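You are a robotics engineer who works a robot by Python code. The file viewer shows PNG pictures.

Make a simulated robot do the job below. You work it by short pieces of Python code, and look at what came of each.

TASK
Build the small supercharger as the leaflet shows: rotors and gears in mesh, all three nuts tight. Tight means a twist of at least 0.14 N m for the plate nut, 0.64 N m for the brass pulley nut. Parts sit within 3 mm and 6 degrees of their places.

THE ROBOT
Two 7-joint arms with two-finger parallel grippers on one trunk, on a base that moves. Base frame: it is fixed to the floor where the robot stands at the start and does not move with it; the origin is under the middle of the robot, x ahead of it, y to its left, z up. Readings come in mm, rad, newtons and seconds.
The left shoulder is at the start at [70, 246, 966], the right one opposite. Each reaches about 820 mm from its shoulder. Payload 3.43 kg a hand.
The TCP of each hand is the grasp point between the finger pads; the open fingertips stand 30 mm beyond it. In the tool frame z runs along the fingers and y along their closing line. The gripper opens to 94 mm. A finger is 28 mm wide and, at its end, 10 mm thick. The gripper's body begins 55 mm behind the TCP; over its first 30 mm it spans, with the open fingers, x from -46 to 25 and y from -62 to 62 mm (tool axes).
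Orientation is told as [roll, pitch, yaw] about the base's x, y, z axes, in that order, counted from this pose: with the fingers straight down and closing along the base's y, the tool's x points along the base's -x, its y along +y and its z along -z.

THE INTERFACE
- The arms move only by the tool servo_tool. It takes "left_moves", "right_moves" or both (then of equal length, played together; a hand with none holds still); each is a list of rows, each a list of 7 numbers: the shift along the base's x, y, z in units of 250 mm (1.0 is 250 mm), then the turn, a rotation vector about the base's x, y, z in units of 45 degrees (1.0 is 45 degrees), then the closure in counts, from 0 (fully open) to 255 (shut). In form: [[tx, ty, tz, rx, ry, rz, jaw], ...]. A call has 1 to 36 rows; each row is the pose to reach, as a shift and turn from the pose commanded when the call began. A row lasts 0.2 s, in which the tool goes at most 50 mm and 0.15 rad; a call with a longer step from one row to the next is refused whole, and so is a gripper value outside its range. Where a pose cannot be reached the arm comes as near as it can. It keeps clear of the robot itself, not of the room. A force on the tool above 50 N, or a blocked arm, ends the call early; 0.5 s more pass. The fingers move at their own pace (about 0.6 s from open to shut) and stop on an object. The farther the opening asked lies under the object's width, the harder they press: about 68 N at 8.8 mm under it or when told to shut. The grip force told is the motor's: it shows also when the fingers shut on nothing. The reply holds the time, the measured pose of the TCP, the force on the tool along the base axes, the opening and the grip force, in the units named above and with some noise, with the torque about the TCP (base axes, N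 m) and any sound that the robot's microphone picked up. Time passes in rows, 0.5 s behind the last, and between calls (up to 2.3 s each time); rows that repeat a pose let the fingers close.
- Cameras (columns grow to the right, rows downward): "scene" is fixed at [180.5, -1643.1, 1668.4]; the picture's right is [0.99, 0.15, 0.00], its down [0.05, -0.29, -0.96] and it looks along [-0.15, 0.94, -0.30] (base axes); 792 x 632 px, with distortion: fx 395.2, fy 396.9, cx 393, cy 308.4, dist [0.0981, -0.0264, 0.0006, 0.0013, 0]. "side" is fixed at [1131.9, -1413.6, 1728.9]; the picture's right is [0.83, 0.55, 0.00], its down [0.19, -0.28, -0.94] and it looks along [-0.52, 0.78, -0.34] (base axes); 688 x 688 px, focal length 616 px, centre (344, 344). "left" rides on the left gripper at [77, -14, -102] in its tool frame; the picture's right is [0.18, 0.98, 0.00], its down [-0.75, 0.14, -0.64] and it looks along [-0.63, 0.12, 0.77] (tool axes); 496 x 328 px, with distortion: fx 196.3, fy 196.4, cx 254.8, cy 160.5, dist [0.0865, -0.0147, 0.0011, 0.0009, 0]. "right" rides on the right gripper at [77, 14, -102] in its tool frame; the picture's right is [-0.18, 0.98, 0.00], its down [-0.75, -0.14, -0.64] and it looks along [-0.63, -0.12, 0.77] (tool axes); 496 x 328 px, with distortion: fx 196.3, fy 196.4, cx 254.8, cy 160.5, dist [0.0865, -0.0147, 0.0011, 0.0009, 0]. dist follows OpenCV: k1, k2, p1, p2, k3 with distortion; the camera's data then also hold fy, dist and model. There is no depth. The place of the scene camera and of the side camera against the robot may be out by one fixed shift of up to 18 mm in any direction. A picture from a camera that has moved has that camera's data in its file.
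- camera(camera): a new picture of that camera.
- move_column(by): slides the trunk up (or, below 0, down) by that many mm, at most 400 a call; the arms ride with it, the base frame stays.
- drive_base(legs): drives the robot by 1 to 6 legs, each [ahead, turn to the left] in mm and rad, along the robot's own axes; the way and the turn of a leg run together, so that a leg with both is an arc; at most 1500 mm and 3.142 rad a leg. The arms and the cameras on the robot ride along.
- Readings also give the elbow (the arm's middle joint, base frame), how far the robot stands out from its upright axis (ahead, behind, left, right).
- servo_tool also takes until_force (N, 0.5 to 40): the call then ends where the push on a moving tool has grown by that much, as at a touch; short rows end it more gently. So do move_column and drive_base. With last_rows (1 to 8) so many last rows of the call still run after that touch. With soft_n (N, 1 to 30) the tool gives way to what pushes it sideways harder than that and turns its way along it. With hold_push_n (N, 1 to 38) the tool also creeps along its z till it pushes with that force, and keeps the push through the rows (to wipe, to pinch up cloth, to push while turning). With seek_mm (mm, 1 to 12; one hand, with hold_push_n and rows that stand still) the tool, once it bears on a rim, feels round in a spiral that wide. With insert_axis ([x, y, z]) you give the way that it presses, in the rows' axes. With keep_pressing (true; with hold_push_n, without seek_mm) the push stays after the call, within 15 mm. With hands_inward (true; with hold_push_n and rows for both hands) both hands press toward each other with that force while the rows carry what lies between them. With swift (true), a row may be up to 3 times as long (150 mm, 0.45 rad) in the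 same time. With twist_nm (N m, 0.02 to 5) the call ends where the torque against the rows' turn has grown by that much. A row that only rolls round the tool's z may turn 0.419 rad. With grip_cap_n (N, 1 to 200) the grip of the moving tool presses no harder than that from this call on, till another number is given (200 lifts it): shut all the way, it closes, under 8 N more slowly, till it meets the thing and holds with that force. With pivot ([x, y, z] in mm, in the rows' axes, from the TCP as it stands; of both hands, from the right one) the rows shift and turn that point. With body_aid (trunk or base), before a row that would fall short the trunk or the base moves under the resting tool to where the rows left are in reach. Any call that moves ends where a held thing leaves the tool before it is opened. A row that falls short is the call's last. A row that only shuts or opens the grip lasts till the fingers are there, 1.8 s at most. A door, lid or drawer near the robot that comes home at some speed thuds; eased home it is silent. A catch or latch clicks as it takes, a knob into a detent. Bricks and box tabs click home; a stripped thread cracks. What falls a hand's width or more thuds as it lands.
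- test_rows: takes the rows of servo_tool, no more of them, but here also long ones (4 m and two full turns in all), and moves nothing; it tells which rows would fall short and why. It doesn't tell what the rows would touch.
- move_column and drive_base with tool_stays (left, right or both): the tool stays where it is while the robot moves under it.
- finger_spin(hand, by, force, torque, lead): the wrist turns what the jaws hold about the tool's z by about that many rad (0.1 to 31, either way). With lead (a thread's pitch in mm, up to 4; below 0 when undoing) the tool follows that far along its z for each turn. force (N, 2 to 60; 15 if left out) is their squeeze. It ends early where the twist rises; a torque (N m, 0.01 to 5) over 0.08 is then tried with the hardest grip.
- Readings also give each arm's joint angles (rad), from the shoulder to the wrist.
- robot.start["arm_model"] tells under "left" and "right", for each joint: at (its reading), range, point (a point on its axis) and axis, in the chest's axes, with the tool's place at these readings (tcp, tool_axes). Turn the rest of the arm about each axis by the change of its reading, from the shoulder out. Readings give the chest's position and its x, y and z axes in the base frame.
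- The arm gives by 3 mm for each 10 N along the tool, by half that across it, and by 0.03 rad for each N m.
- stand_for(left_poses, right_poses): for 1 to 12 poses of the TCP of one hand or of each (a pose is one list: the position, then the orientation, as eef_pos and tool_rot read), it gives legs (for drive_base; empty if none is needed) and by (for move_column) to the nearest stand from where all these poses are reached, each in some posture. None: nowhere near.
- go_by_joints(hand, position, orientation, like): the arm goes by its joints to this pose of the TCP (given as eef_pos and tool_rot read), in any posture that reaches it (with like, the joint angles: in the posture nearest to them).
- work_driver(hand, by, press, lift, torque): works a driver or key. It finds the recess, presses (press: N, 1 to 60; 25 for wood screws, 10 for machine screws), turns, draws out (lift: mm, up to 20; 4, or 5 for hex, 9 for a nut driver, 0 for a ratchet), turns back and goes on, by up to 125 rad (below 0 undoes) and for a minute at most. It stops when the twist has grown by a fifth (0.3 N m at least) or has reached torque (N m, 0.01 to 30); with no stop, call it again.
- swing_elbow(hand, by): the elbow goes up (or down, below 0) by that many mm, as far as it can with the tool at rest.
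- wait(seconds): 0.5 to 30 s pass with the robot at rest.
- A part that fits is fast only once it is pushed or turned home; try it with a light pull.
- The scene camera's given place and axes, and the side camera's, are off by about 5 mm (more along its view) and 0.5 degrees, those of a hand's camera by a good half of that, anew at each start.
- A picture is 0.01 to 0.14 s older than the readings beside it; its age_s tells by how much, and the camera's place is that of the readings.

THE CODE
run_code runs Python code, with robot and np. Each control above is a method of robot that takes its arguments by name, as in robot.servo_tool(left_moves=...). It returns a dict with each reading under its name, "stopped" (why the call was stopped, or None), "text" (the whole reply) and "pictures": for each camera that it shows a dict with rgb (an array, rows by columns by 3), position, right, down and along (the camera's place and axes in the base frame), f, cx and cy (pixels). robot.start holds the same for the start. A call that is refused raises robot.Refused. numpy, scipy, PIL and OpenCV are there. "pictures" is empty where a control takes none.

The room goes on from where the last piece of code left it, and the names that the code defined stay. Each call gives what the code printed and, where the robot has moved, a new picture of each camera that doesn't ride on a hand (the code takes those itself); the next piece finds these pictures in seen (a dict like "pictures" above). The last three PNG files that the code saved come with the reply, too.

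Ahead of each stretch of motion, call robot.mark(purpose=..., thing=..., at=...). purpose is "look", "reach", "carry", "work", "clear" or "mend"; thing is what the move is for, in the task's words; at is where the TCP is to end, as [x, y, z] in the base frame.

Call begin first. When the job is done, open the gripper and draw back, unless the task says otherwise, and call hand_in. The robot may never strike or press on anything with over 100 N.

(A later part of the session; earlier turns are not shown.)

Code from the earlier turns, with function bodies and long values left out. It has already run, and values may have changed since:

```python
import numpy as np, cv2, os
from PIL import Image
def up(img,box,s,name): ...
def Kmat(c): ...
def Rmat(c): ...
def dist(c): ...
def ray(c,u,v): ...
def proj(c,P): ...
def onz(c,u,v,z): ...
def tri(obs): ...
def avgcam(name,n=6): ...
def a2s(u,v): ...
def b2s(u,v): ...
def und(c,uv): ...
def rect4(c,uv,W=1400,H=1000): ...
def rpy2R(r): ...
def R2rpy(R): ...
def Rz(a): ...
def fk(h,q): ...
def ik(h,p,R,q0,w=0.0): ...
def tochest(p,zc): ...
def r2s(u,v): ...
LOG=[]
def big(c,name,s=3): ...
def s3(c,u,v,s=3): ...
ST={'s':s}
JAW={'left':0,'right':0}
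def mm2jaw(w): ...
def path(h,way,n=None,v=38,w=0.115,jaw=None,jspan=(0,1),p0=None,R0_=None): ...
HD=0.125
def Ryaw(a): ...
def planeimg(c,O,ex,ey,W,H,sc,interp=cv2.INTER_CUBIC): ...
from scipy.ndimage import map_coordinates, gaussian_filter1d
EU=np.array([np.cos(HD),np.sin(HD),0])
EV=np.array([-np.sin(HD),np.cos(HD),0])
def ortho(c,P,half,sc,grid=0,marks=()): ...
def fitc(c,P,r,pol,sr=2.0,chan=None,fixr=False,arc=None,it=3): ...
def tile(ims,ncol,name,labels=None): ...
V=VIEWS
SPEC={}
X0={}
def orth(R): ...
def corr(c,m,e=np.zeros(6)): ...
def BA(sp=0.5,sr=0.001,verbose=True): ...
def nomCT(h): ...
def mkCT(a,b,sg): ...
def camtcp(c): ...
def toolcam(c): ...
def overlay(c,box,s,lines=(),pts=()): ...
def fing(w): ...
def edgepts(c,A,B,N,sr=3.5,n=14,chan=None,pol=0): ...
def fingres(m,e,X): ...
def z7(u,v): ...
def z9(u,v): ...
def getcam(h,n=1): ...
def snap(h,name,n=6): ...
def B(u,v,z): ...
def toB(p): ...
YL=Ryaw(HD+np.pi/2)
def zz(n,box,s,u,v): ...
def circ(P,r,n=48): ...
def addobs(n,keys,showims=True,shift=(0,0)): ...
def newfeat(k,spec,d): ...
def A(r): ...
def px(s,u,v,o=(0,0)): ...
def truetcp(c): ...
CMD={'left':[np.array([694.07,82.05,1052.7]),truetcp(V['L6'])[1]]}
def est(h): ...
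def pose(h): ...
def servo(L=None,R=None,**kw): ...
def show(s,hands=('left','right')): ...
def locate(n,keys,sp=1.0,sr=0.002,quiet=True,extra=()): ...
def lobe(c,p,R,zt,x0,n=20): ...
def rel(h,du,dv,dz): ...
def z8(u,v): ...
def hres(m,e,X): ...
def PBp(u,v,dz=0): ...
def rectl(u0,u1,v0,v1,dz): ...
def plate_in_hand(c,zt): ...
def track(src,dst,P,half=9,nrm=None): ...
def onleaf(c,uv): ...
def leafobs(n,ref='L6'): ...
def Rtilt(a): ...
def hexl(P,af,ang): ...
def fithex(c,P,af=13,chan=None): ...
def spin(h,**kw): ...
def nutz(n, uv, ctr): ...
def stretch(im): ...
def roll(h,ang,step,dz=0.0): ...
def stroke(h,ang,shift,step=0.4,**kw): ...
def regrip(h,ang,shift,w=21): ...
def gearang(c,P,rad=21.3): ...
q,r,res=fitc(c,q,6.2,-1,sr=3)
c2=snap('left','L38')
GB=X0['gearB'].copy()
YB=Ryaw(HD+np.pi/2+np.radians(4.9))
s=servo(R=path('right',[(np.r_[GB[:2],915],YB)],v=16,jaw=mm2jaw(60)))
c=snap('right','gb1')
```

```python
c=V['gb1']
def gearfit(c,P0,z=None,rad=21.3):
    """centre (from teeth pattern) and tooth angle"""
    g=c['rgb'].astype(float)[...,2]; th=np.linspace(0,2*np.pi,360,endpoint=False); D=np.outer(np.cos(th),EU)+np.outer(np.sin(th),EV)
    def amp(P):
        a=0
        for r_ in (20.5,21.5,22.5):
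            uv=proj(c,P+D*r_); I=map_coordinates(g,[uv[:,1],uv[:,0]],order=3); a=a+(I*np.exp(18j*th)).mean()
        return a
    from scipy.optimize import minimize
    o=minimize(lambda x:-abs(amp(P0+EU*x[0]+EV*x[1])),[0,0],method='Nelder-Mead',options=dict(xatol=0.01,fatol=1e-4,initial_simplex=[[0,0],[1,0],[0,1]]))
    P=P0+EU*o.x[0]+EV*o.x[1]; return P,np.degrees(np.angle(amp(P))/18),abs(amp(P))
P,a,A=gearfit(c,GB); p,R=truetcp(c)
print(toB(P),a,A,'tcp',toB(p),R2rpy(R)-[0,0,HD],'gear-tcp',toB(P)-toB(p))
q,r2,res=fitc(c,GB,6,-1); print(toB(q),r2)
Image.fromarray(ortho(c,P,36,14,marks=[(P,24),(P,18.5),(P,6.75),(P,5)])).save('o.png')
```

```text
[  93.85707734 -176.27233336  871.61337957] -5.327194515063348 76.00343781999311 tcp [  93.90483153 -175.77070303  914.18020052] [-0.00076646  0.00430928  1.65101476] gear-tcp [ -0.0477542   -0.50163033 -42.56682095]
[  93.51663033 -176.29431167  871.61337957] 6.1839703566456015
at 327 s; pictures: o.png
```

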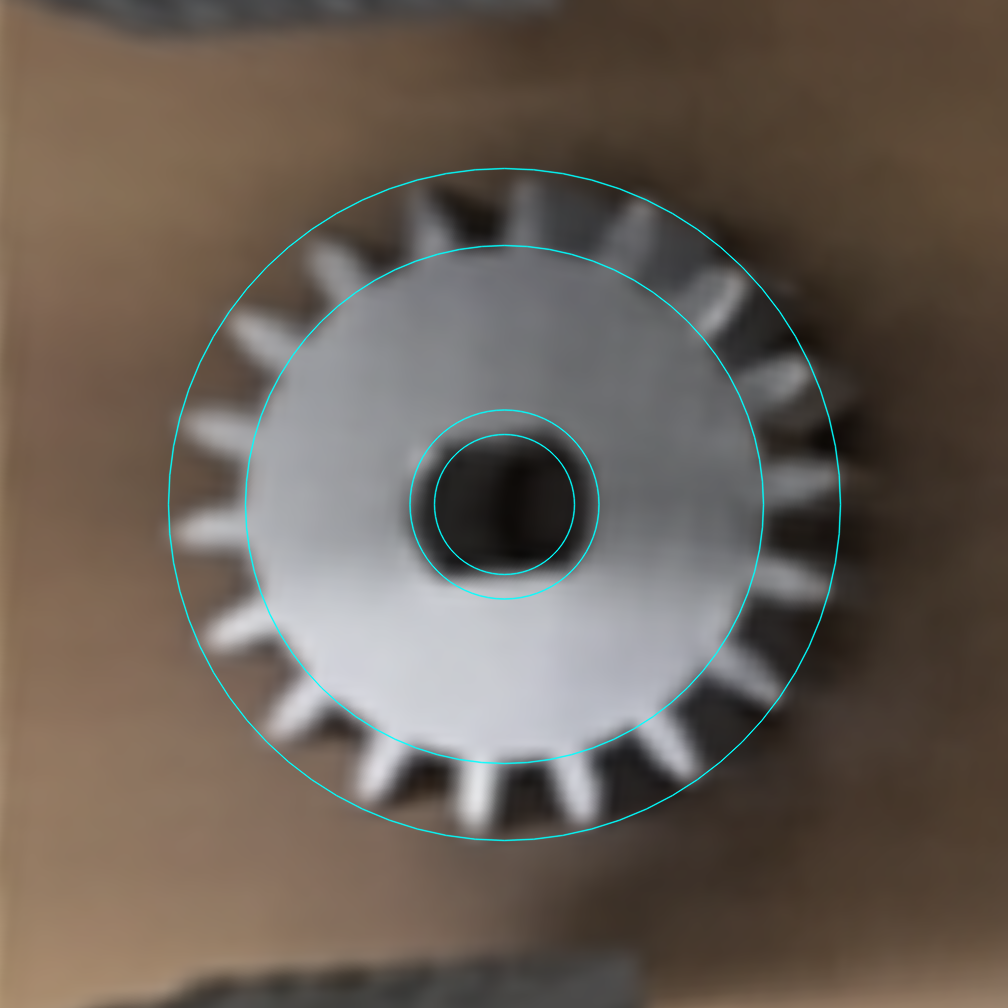

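```python
s=servo(R=path('right',[(rel('right',0,-0.4,-20.6),None)],v=5),until_force=4)
show(s,['right'])
if not s['stopped']:
    s=servo(R=[[0.,0,0,0,0,0,255.]],grip_cap_n=30); show(s,['right'])
c=snap('right','gb2')
up(c['rgb'],(190,30,330,160),8,'gb2.png')
```

```text
t 328.8 stopped: None []
right B [  93.7 -177.   893.8] [-0.001  0.005  1.65 ] est-cmd [-0.2 -0.9 -0.6] F [-0.6, 0.4, 0.3] T [0.01, -0.02, 0.0] open 59.9 g 0.0 q [ 1.94  0.64  0.88  1.71 -0.96 -1.28 -0.39]
t 329.8 stopped: None []
right B [  93.2 -177.1  893.9] [-0.001  0.003  1.65 ] est-cmd [-0.7 -1.  -0.5] F [-0.2, 0.8, 0.3] T [-0.02, 0.0, 0.0] open 47.4 g 26.3 q [ 1.94  0.64  0.87  1.72 -0.96 -1.27 -0.39]
at 330 s; pictures: scene, side, gb2.png
```

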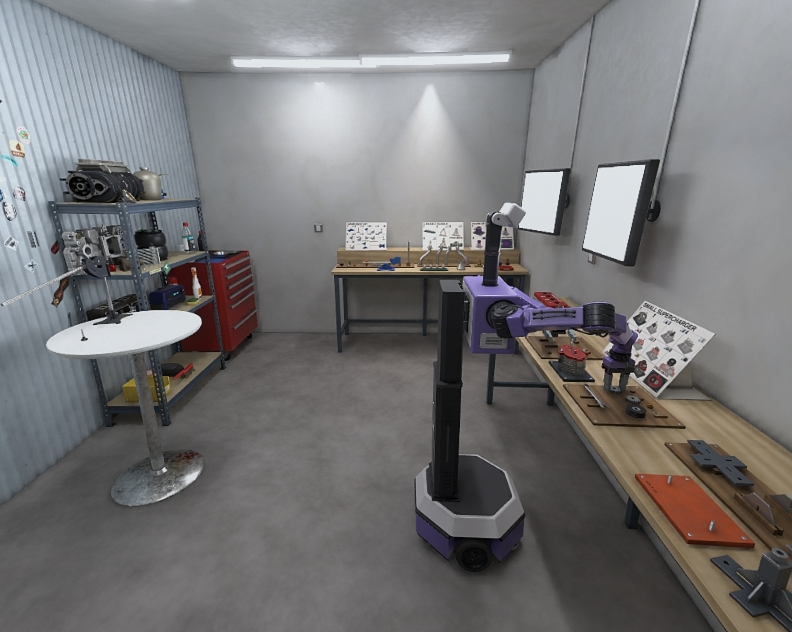

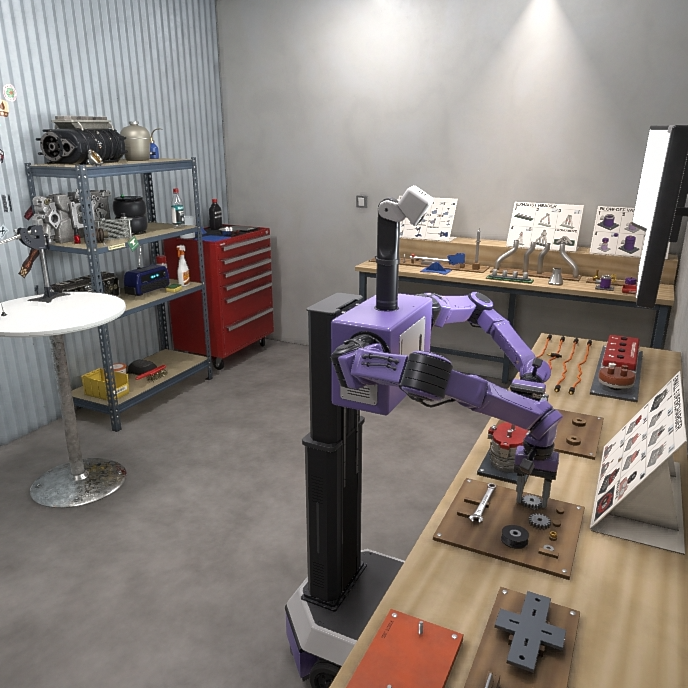

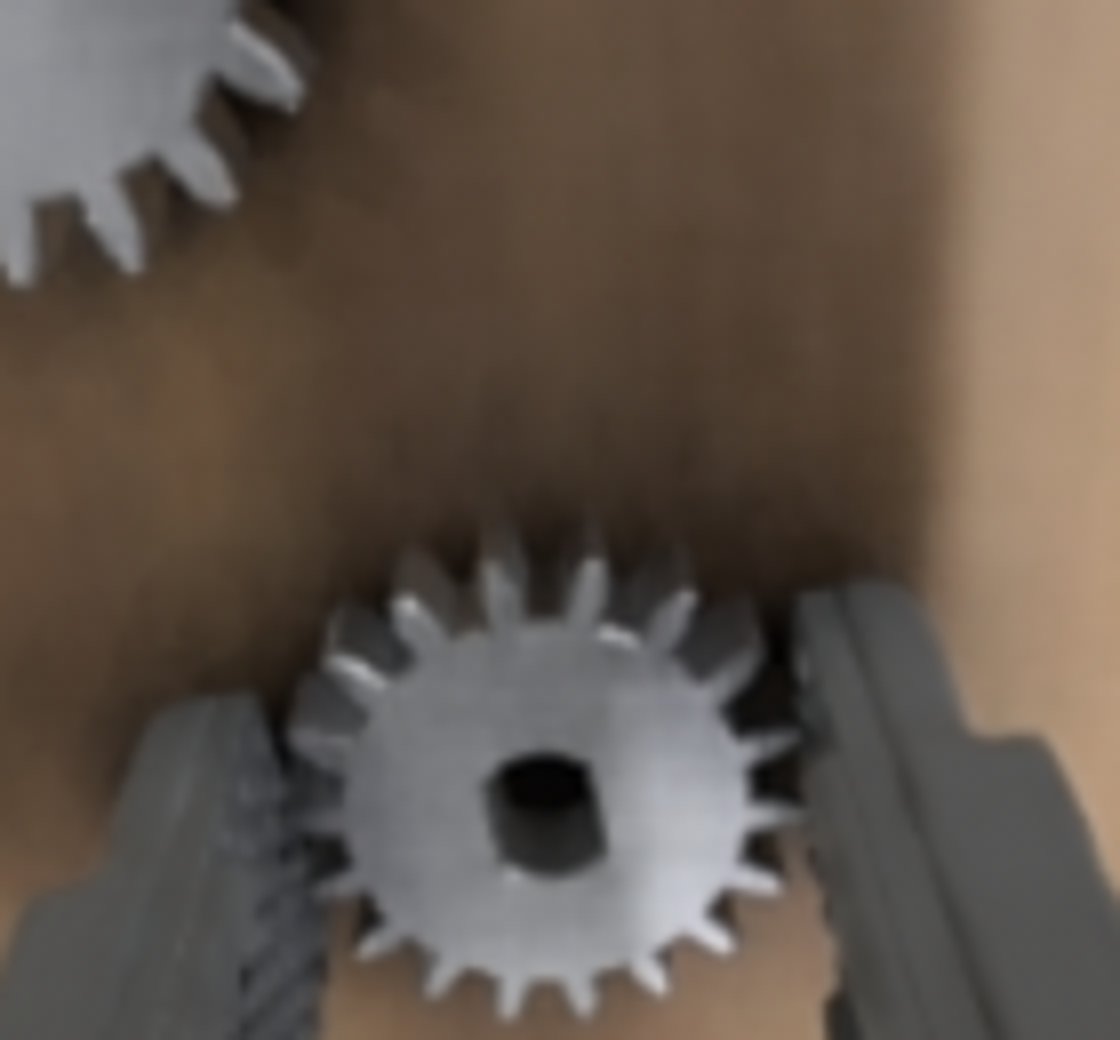

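```python
c=V['gb2']; p,R=truetcp(c)
P,a,A=gearfit(c,np.r_[GB[:2],p[2]-22.4]); 
GinT=R.T@(P-p); print('gear top in tool',GinT,'tooth',a,'yaw',np.degrees(R2rpy(R)[2]-HD))
robot.mark(purpose='carry',thing='gear',at=[float(x) for x in B(0,22,981)])
s=servo(R=path('right',[(rel('right',0,0,45),None),(B(72,-135,1020),None),(B(15,-15,1046),YL),(B(0,22,1040),YL)],v=30))
show(s,['right'])
c=snap('right','gb3'); big(c,'gb3.png',3)
cl=snap('left','gb3l'); up(cl['rgb'],(170,0,340,120),7,'gb3l.png')
```

```text
gear top in tool [-2.59969615 -2.62202117 22.39727042] tooth 3.129916361266232 yaw 94.64076613139883
t 333.1 stopped: None []
right B [  -0.1   22.2 1039.3] [-0.005  0.002  1.57 ] est-cmd [-0.1  0.2 -0.7] F [-0.6, 0.1, -1.4] T [-0.01, 0.01, 0.02] open 47.4 g 26.3 q [ 2.26  0.22  1.08  1.78 -0.53 -1.42  0.1 ]
at 333 s; pictures: scene, side, gb3.png, gb3l.png
```

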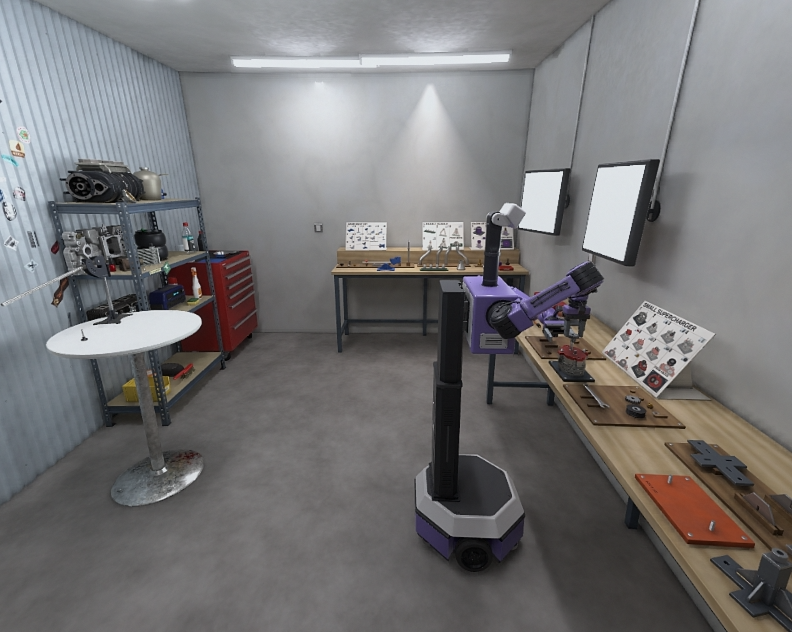

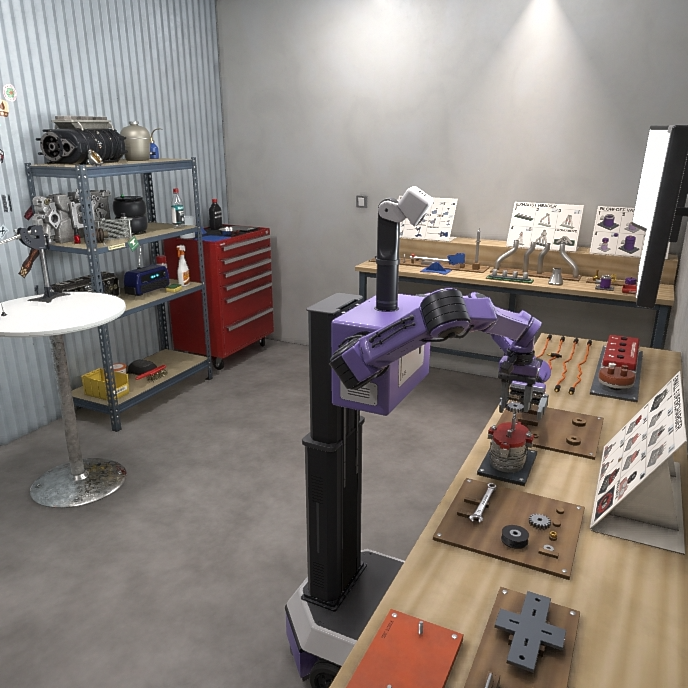

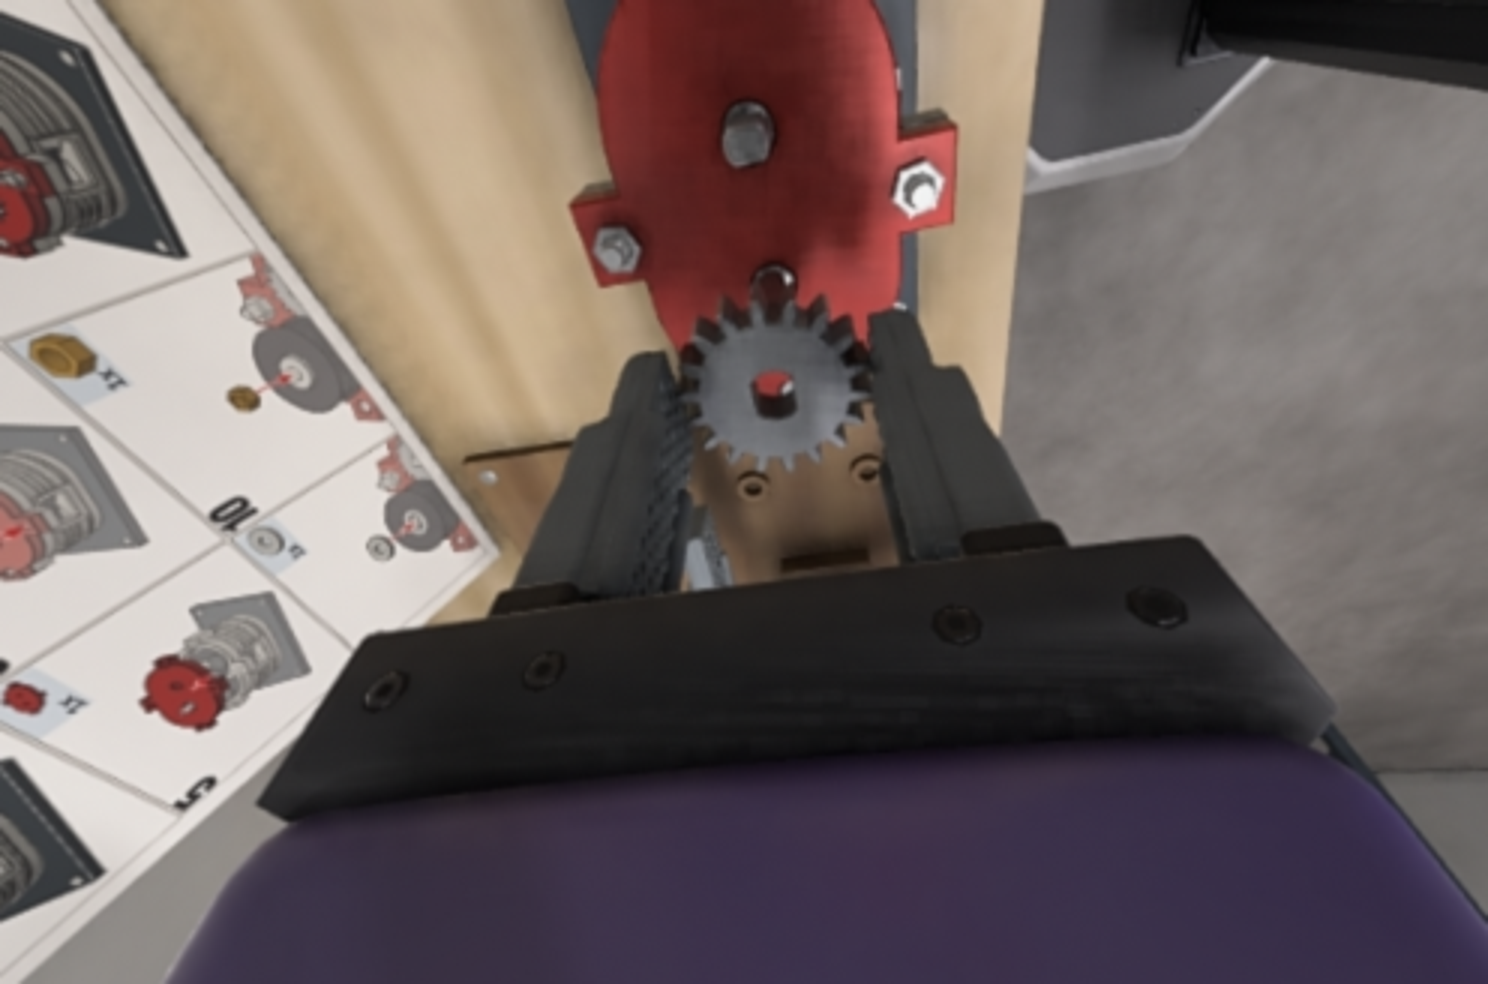

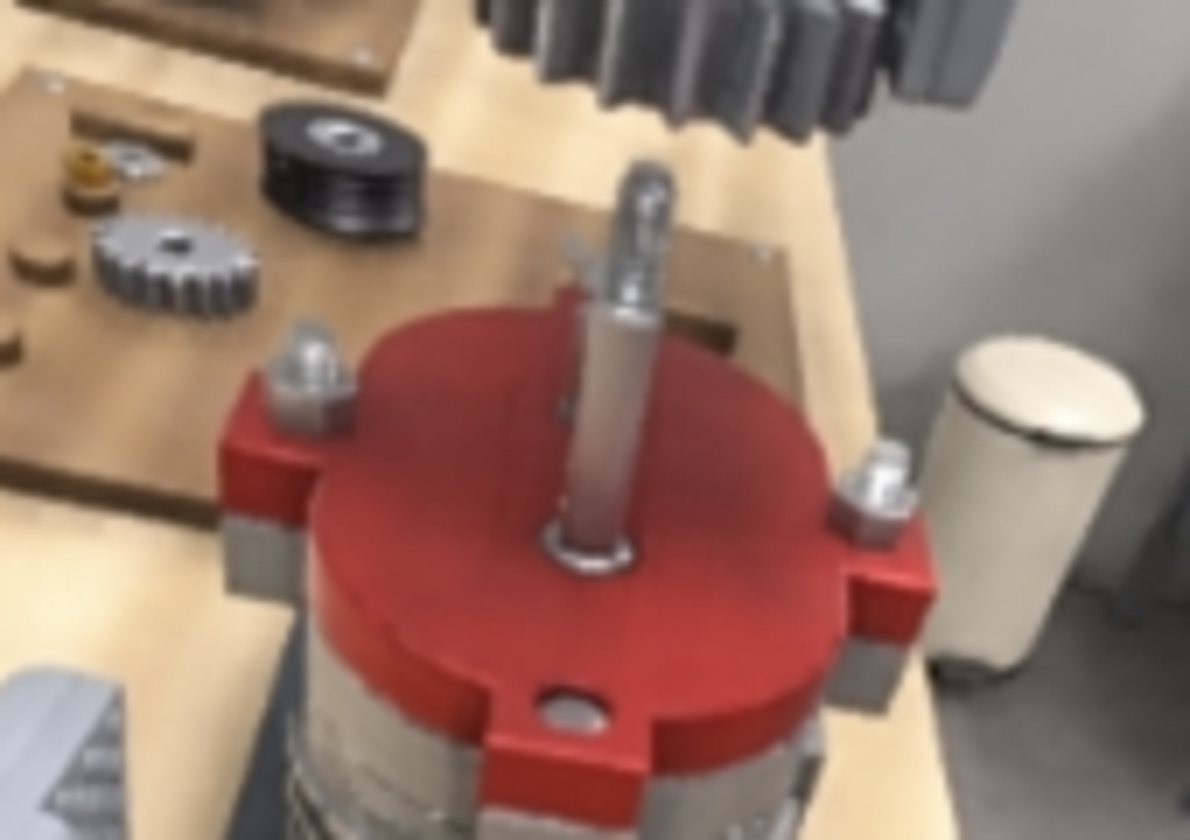

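```python
ims=[]
for n in ['gb2','gb3']:
    c=V[n]; p,R=truetcp(c)
    P0=p+R@np.array([0,0,22.4])
    q,r2,res=fitc(c,P0,6,-1); print(n,'hole in tool',R.T@(q-p),r2,'tooth',gearang(c,q),'yaw',np.degrees(R2rpy(R)[2]-HD))
    ims.append(ortho(c,P0,32,14,marks=[(P0,24),(P0,18.5),(P0,6.75),(P0,5)]))
tile(ims,2,'o.png')
print({k:(toB(X0[k]).round(1),SPEC[k]) for k in X0 if k in SPEC})
c=V['gb3']
L=[circ(B(0,-22,960),6),circ(B(46,0,958.8),3),circ(B(-46,0,958.8),3),circ(B(0,22,945.5),7),circ(B(46,0,952.5),7.5),circ(B(-46,0,952.5),7.5)]
Image.fromarray(overlay(c,(180,20,330,120),10,L)).save('ov.png')
```

```text
gb2 hole in tool [ 0.02397663  0.16774442 22.39984174] 6.24692432475328 tooth -5.425260668918067 yaw 94.64076613139883
gb3 hole in tool [-1.21769368  0.18280466 22.39569086] 5.721644508870746 tooth -9.931048469494746 yaw 89.91571774697768
{'tL_nR': (array([-67.9, 142.4, 859.4]), (4.3, 1, (0, 0, 1))), 'tL_nL': (array([-67.6, 388.4, 859.4]), (4.3, 1, (0, 0, 1))), 'tL_fR': (array([198.3, 141.9, 859.4]), (4.3, 1, (0, 0, 1))), 'tL_fL': (array([197.3, 387.7, 859.4]), (4.3, 1, (0, 0, 1))), 'b_nR': (array([-51.4, -78.8, 861.9]), (4.3, 1, (0, 0, 1))), 'b_nL': (array([-51. ,  79. , 861.9]), (4.3, 1, (0, 0, 1))), 'b_fL': (array([ 51.3,  78.9, 861.9]), (4.3, 1, (0, 0, 1))), 'tR_nL': (array([ -68.6, -141.7,  859.4]), (4.3, 1, (0, 0, 1))), 'tR_fL': (array([ 196.6, -142. ,  859.4]), (4.3, 1, (0, 0, 1))), 'tR_fR': (array([ 197.3, -388.3,  859.4]), (4.3, 1, (0, 0, 1))), 'pinA': (array([-29.8, 175.2, 882.2]), (4.3, 1, (0, 0, 1))), 'pinB': (array([ 40.1, 175. , 882.2]), (4.3, 1, (0, 0, 1))), 'earR': (array([ -0.1, -64. , 933.5]), (5, -1, None)), 'earL': (array([  0.1,  64. , 933.5]), (5, -1, None)), 'flL': (array([ -0. ,  22. , 872.2]), (7.5, -1, None)), 'flR': (array([  0.2, -22. , 872.1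]), (7.5, -1, None)), 'plR': (array([  5.3, 226.1, 884.7]), (5, -1, (1, 0, 0))), 'plN': (array([-40.7, 290.2, 884.7]), (4.3, -1, (1, 0, 0))), 'plF': (array([ 51.3, 289.9, 884.7]), (4.3, -1, (1, 0, 0))), 'plL': (array([  5.4, 354. , 884.7]), (5, -1, (1, 0, 0))), 'plS1': (array([  5.3, 268. , 884.7]), (7, -1, (1, 0, 0))), 'plS2': (array([  5.4, 312.1, 884.7]), (7, -1, (1, 0, 0))), 'studN': (array([-46. ,  -0. , 958.8]), (3.0, 1, None)), 'studF': (array([ 46. ,   0. , 958.8]), (3.0, 1, None)), 'b_fR': (array([ 50.9, -79.2, 861.9]), (4.3, 1, (0, 0, 1))), 'gearA': (array([  60.7, -252.9,  871.6]), (6.0, -1, None)), 'gearB': (array([  93.9, -175.7,  871.6]), (6.0, -1, None)), 'pulley': (array([  85.4, -335.8,  881.4]), (12, 1, None)), 'washer': (array([ 155.9, -330. ,  862.2]), (11, 1, (0, 0, 1))), 'brass': (array([ 158.9, -289.3,  873.6]), (3.8, -1, None)), 'nut2': (array([ 157.9, -233.8,  874.4]), (3.8, -1, None)), 'nut1': (array([ 158.8, -179.4,  874.4]), (3.8, -1, None)), 'dwL': (array([  0. ,  64. , 945.5]), (5.25, -1, (1, -0.5, -0.5))), 'dwR': (array([ -0. , -64. , 945.5]), (5.25, -1, (1, -0.5, -0.5))), 'hsL': (array([ -0. ,  22. , 945.5]), (7.3, -1, (1, -0.5, -0.5))), 'hsR': (array([  0. , -22. , 945.5]), (7.3, -1, (1, -0.5, -0.5)))}
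at 333 s; pictures: o.png, ov.png
```

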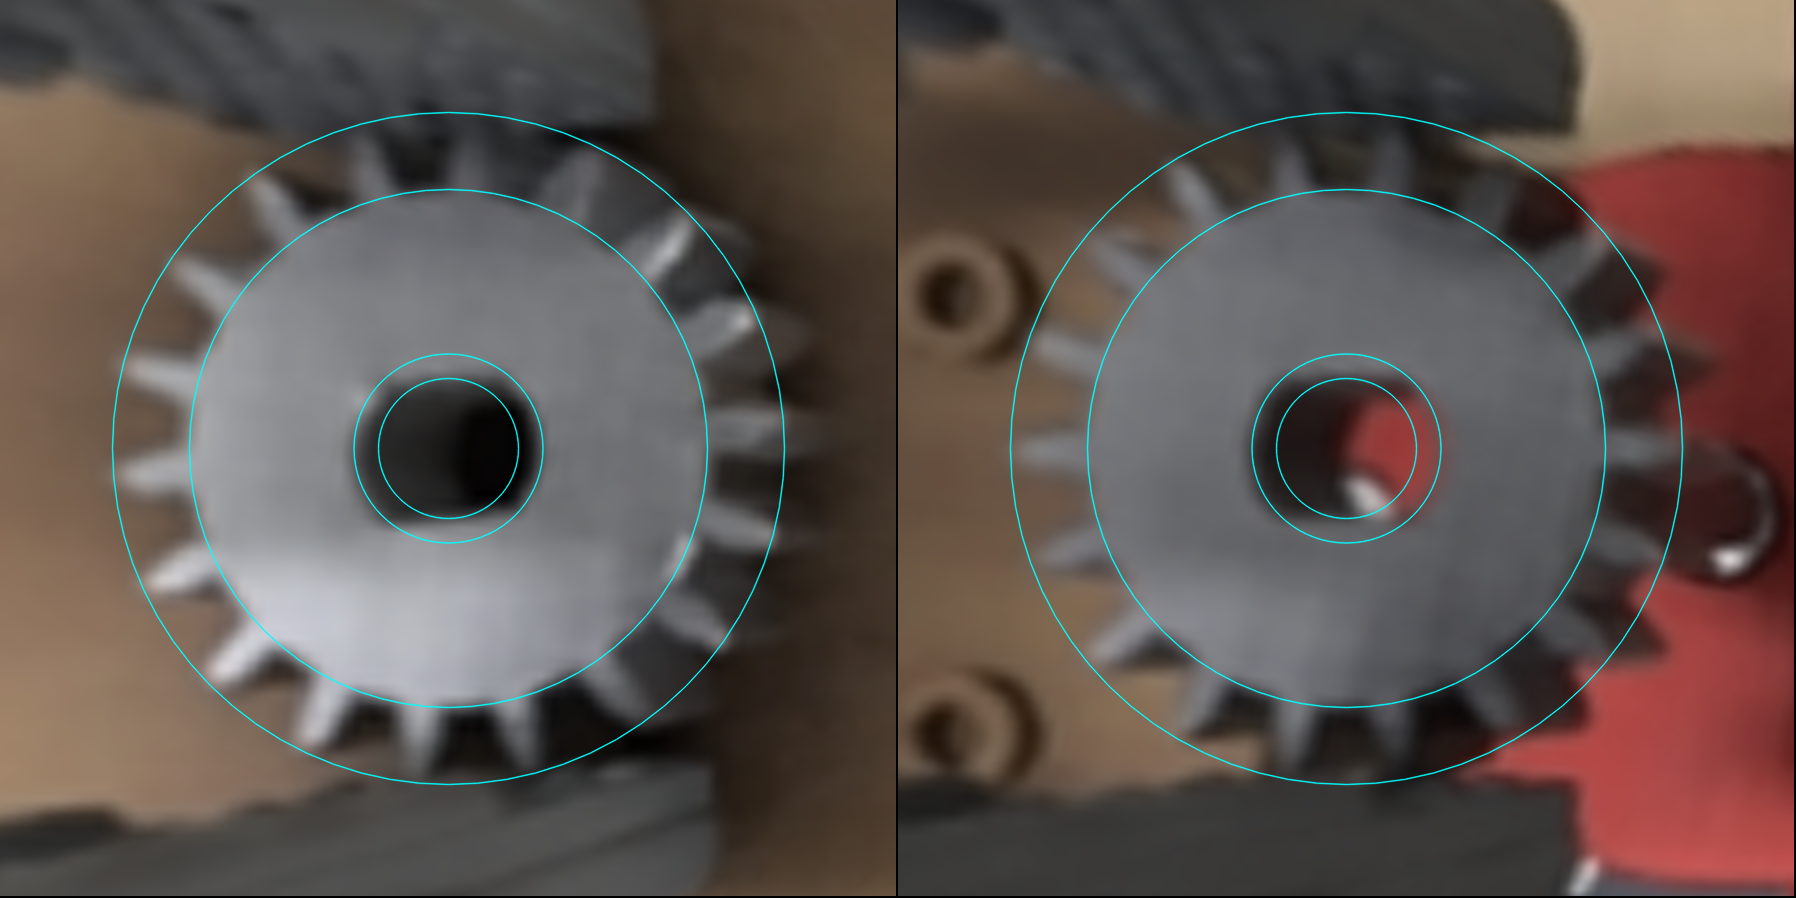

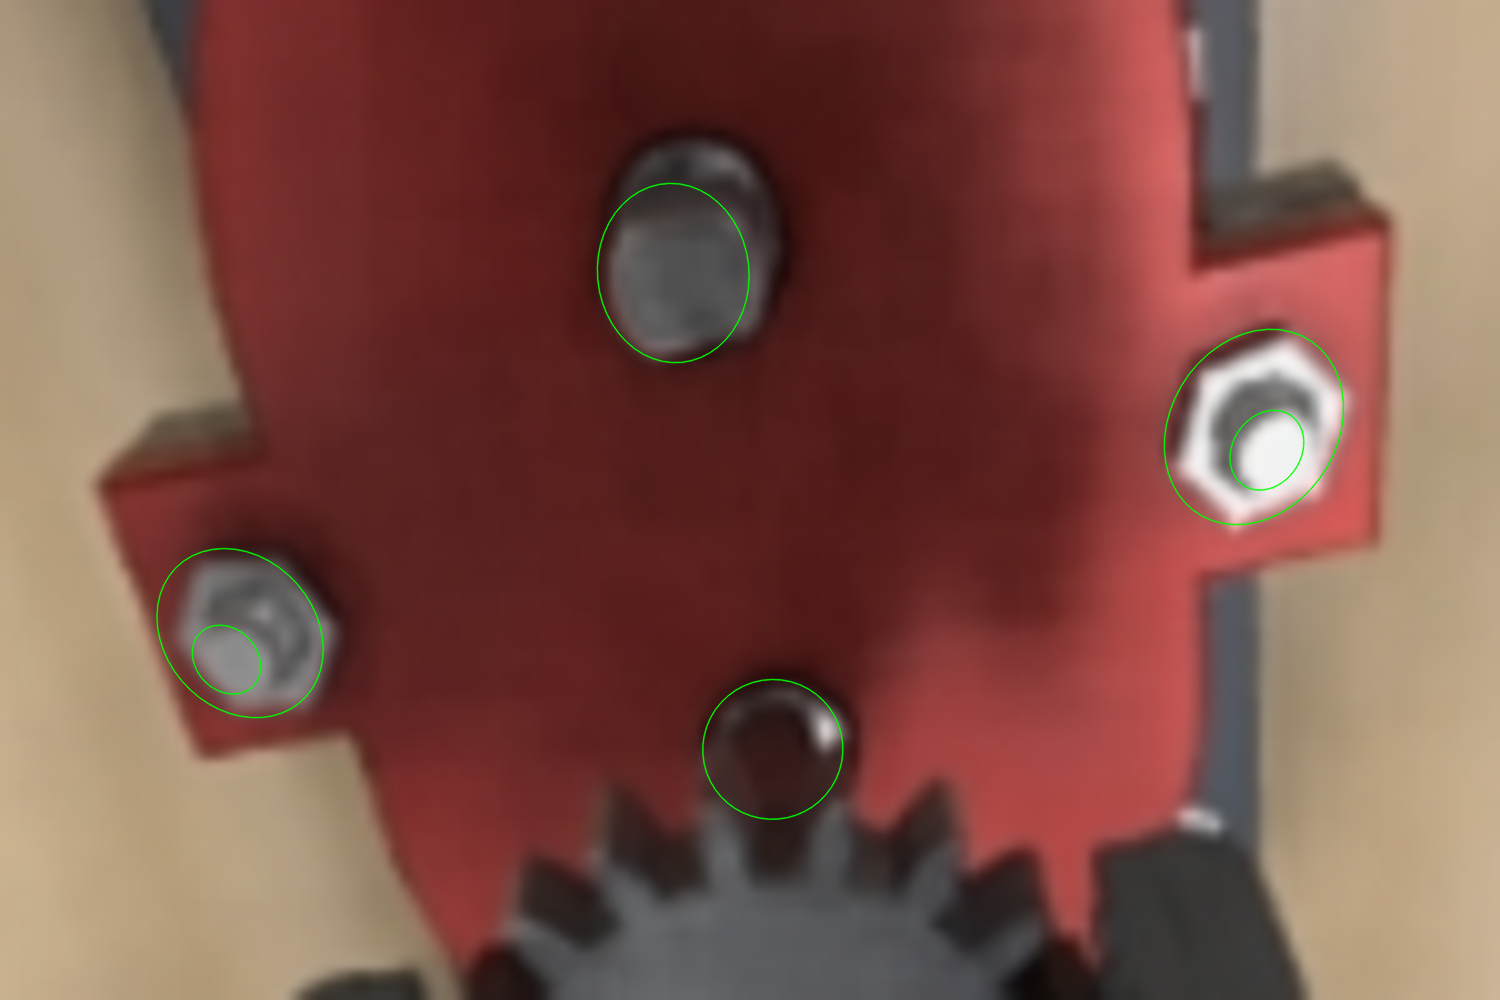

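```python
c=V['gb3']
px2=lambda x,y,box=(180,20),s=10:np.array([(x+.5)/s-.5+box[0],(y+.5)/s-.5+box[1]])
p,R=locate('gb3',['studN','hsL'],extra=[('sF',B(46,0,958.8),px2(228,661),0.25),('shR',B(0,-22,960),px2(680,280),0.4)])
g=p+R@np.array([0,0.15,34.4]); print('gear bottom',toB(g))
```

```text
gb3 TCP B [  -0.1    21.3  1036.31] [-0.0052  0.004   1.5725] vs cmd [-0.1  -0.7  -3.69] [('studN', 3.6, [-0.1, -0.1]), ('hsL', 8.1, [0.1, -0.1]), ('sF', 0.0, [0.0, 0.5]), ('shR', 0.0, [0.2, -0.0])]
gear bottom [  -0.07603488   21.16119434 1001.90709139]
at 333 s; pictures: none, as the robot has not moved
```

```python
s=servo(R=path('right',[(rel('right',0.1,0.3,-12),YL),(rel('right',0.1,0.3,-30),YL)],v=3.0),until_force=4)
show(s,['right'])
c=snap('right','gb4'); up(c['rgb'],(170,20,340,170),7,'gb4.png')
cl=snap('left','gb4l'); up(cl['rgb'],(170,0,340,120),7,'gb4l.png')
```

```text
t 336.2 stopped: None []
right B [  -1.2   22.  1010. ] [-0.005  0.003  1.571] est-cmd [-1.3 -0.3  0. ] F [-0.5, 0.2, -1.1] T [-0.05, 0.02, 0.0] open 47.4 g 26.4 q [ 2.2   0.2   1.06  1.8  -0.62 -1.36  0.12]
at 336 s; pictures: scene, side, gb4.png, gb4l.png
```

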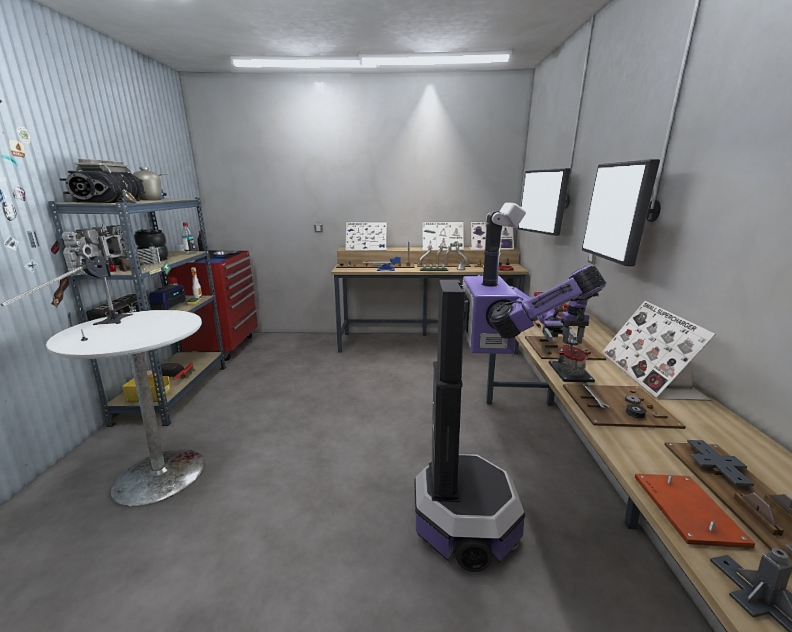

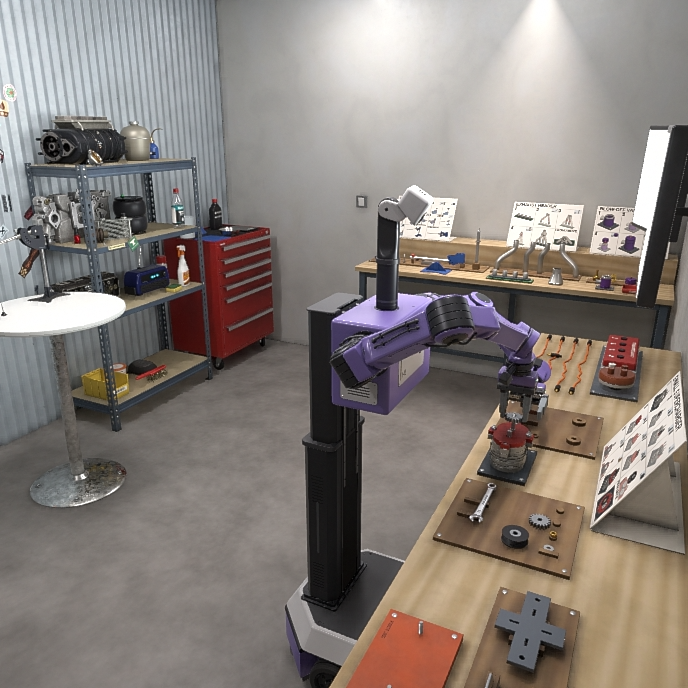

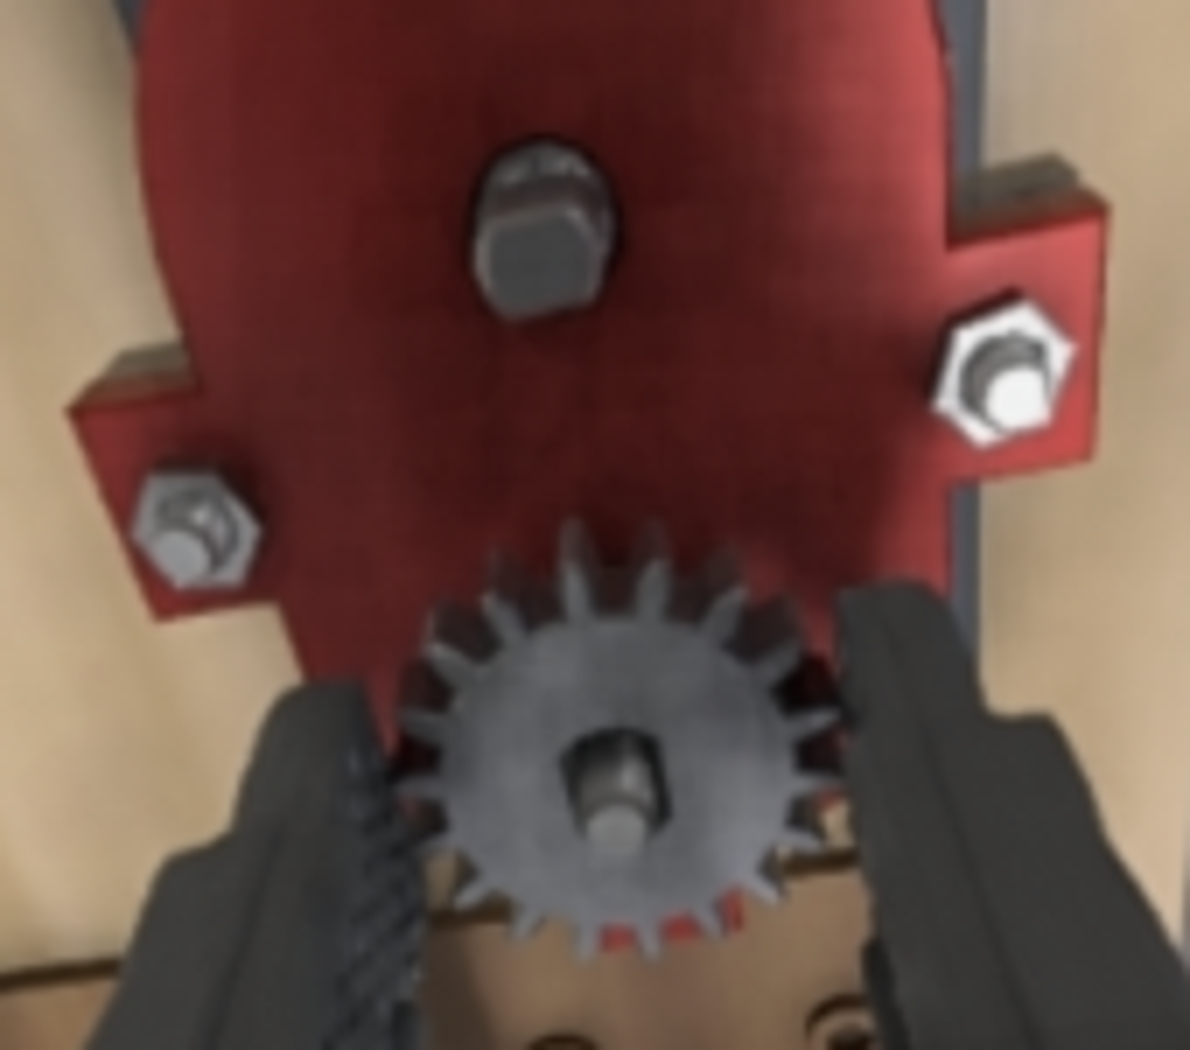

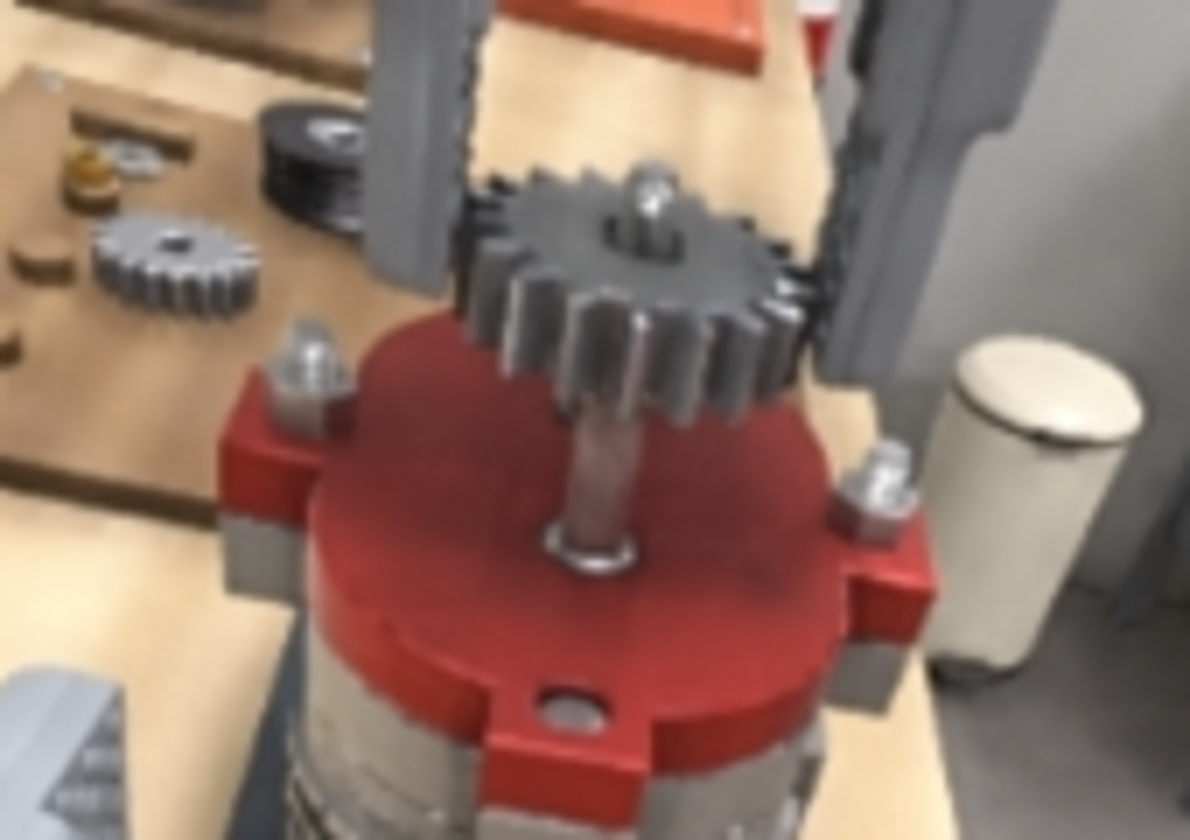

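```python
s=servo(R=path('right',[(rel('right',0.3,0,-24),YL),(rel('right',0.3,0,-32),YL)],v=3.0),until_force=5)
show(s,['right'])
c=snap('right','gb5'); up(c['rgb'],(150,0,360,170),6,'gb5.png')
cl=snap('left','gb5l'); up(cl['rgb'],(170,0,340,120),7,'gb5l.png')
```

```text
t 339.6 stopped: stopped in row 14 (right hand): the force on the tool changed by as much as was asked; the commanded pose now lies on the row's line, as far along as the tool got ["stopped in row 14 (right hand): the force on the tool changed by as much as was asked; the commanded pose now lies on the row's line, as far along as the tool got"]
right B [  0.1  23.2 982.3] [-0.004  0.004  1.57 ] est-cmd [0. 0. 0.] F [0.5, -0.9, 0.5] T [0.0, 0.0, 0.0] open 47.4 g 26.3 q [ 2.16  0.18  1.03  1.8  -0.68 -1.29  0.11]
at 340 s; pictures: scene, side, gb5.png, gb5l.png
```

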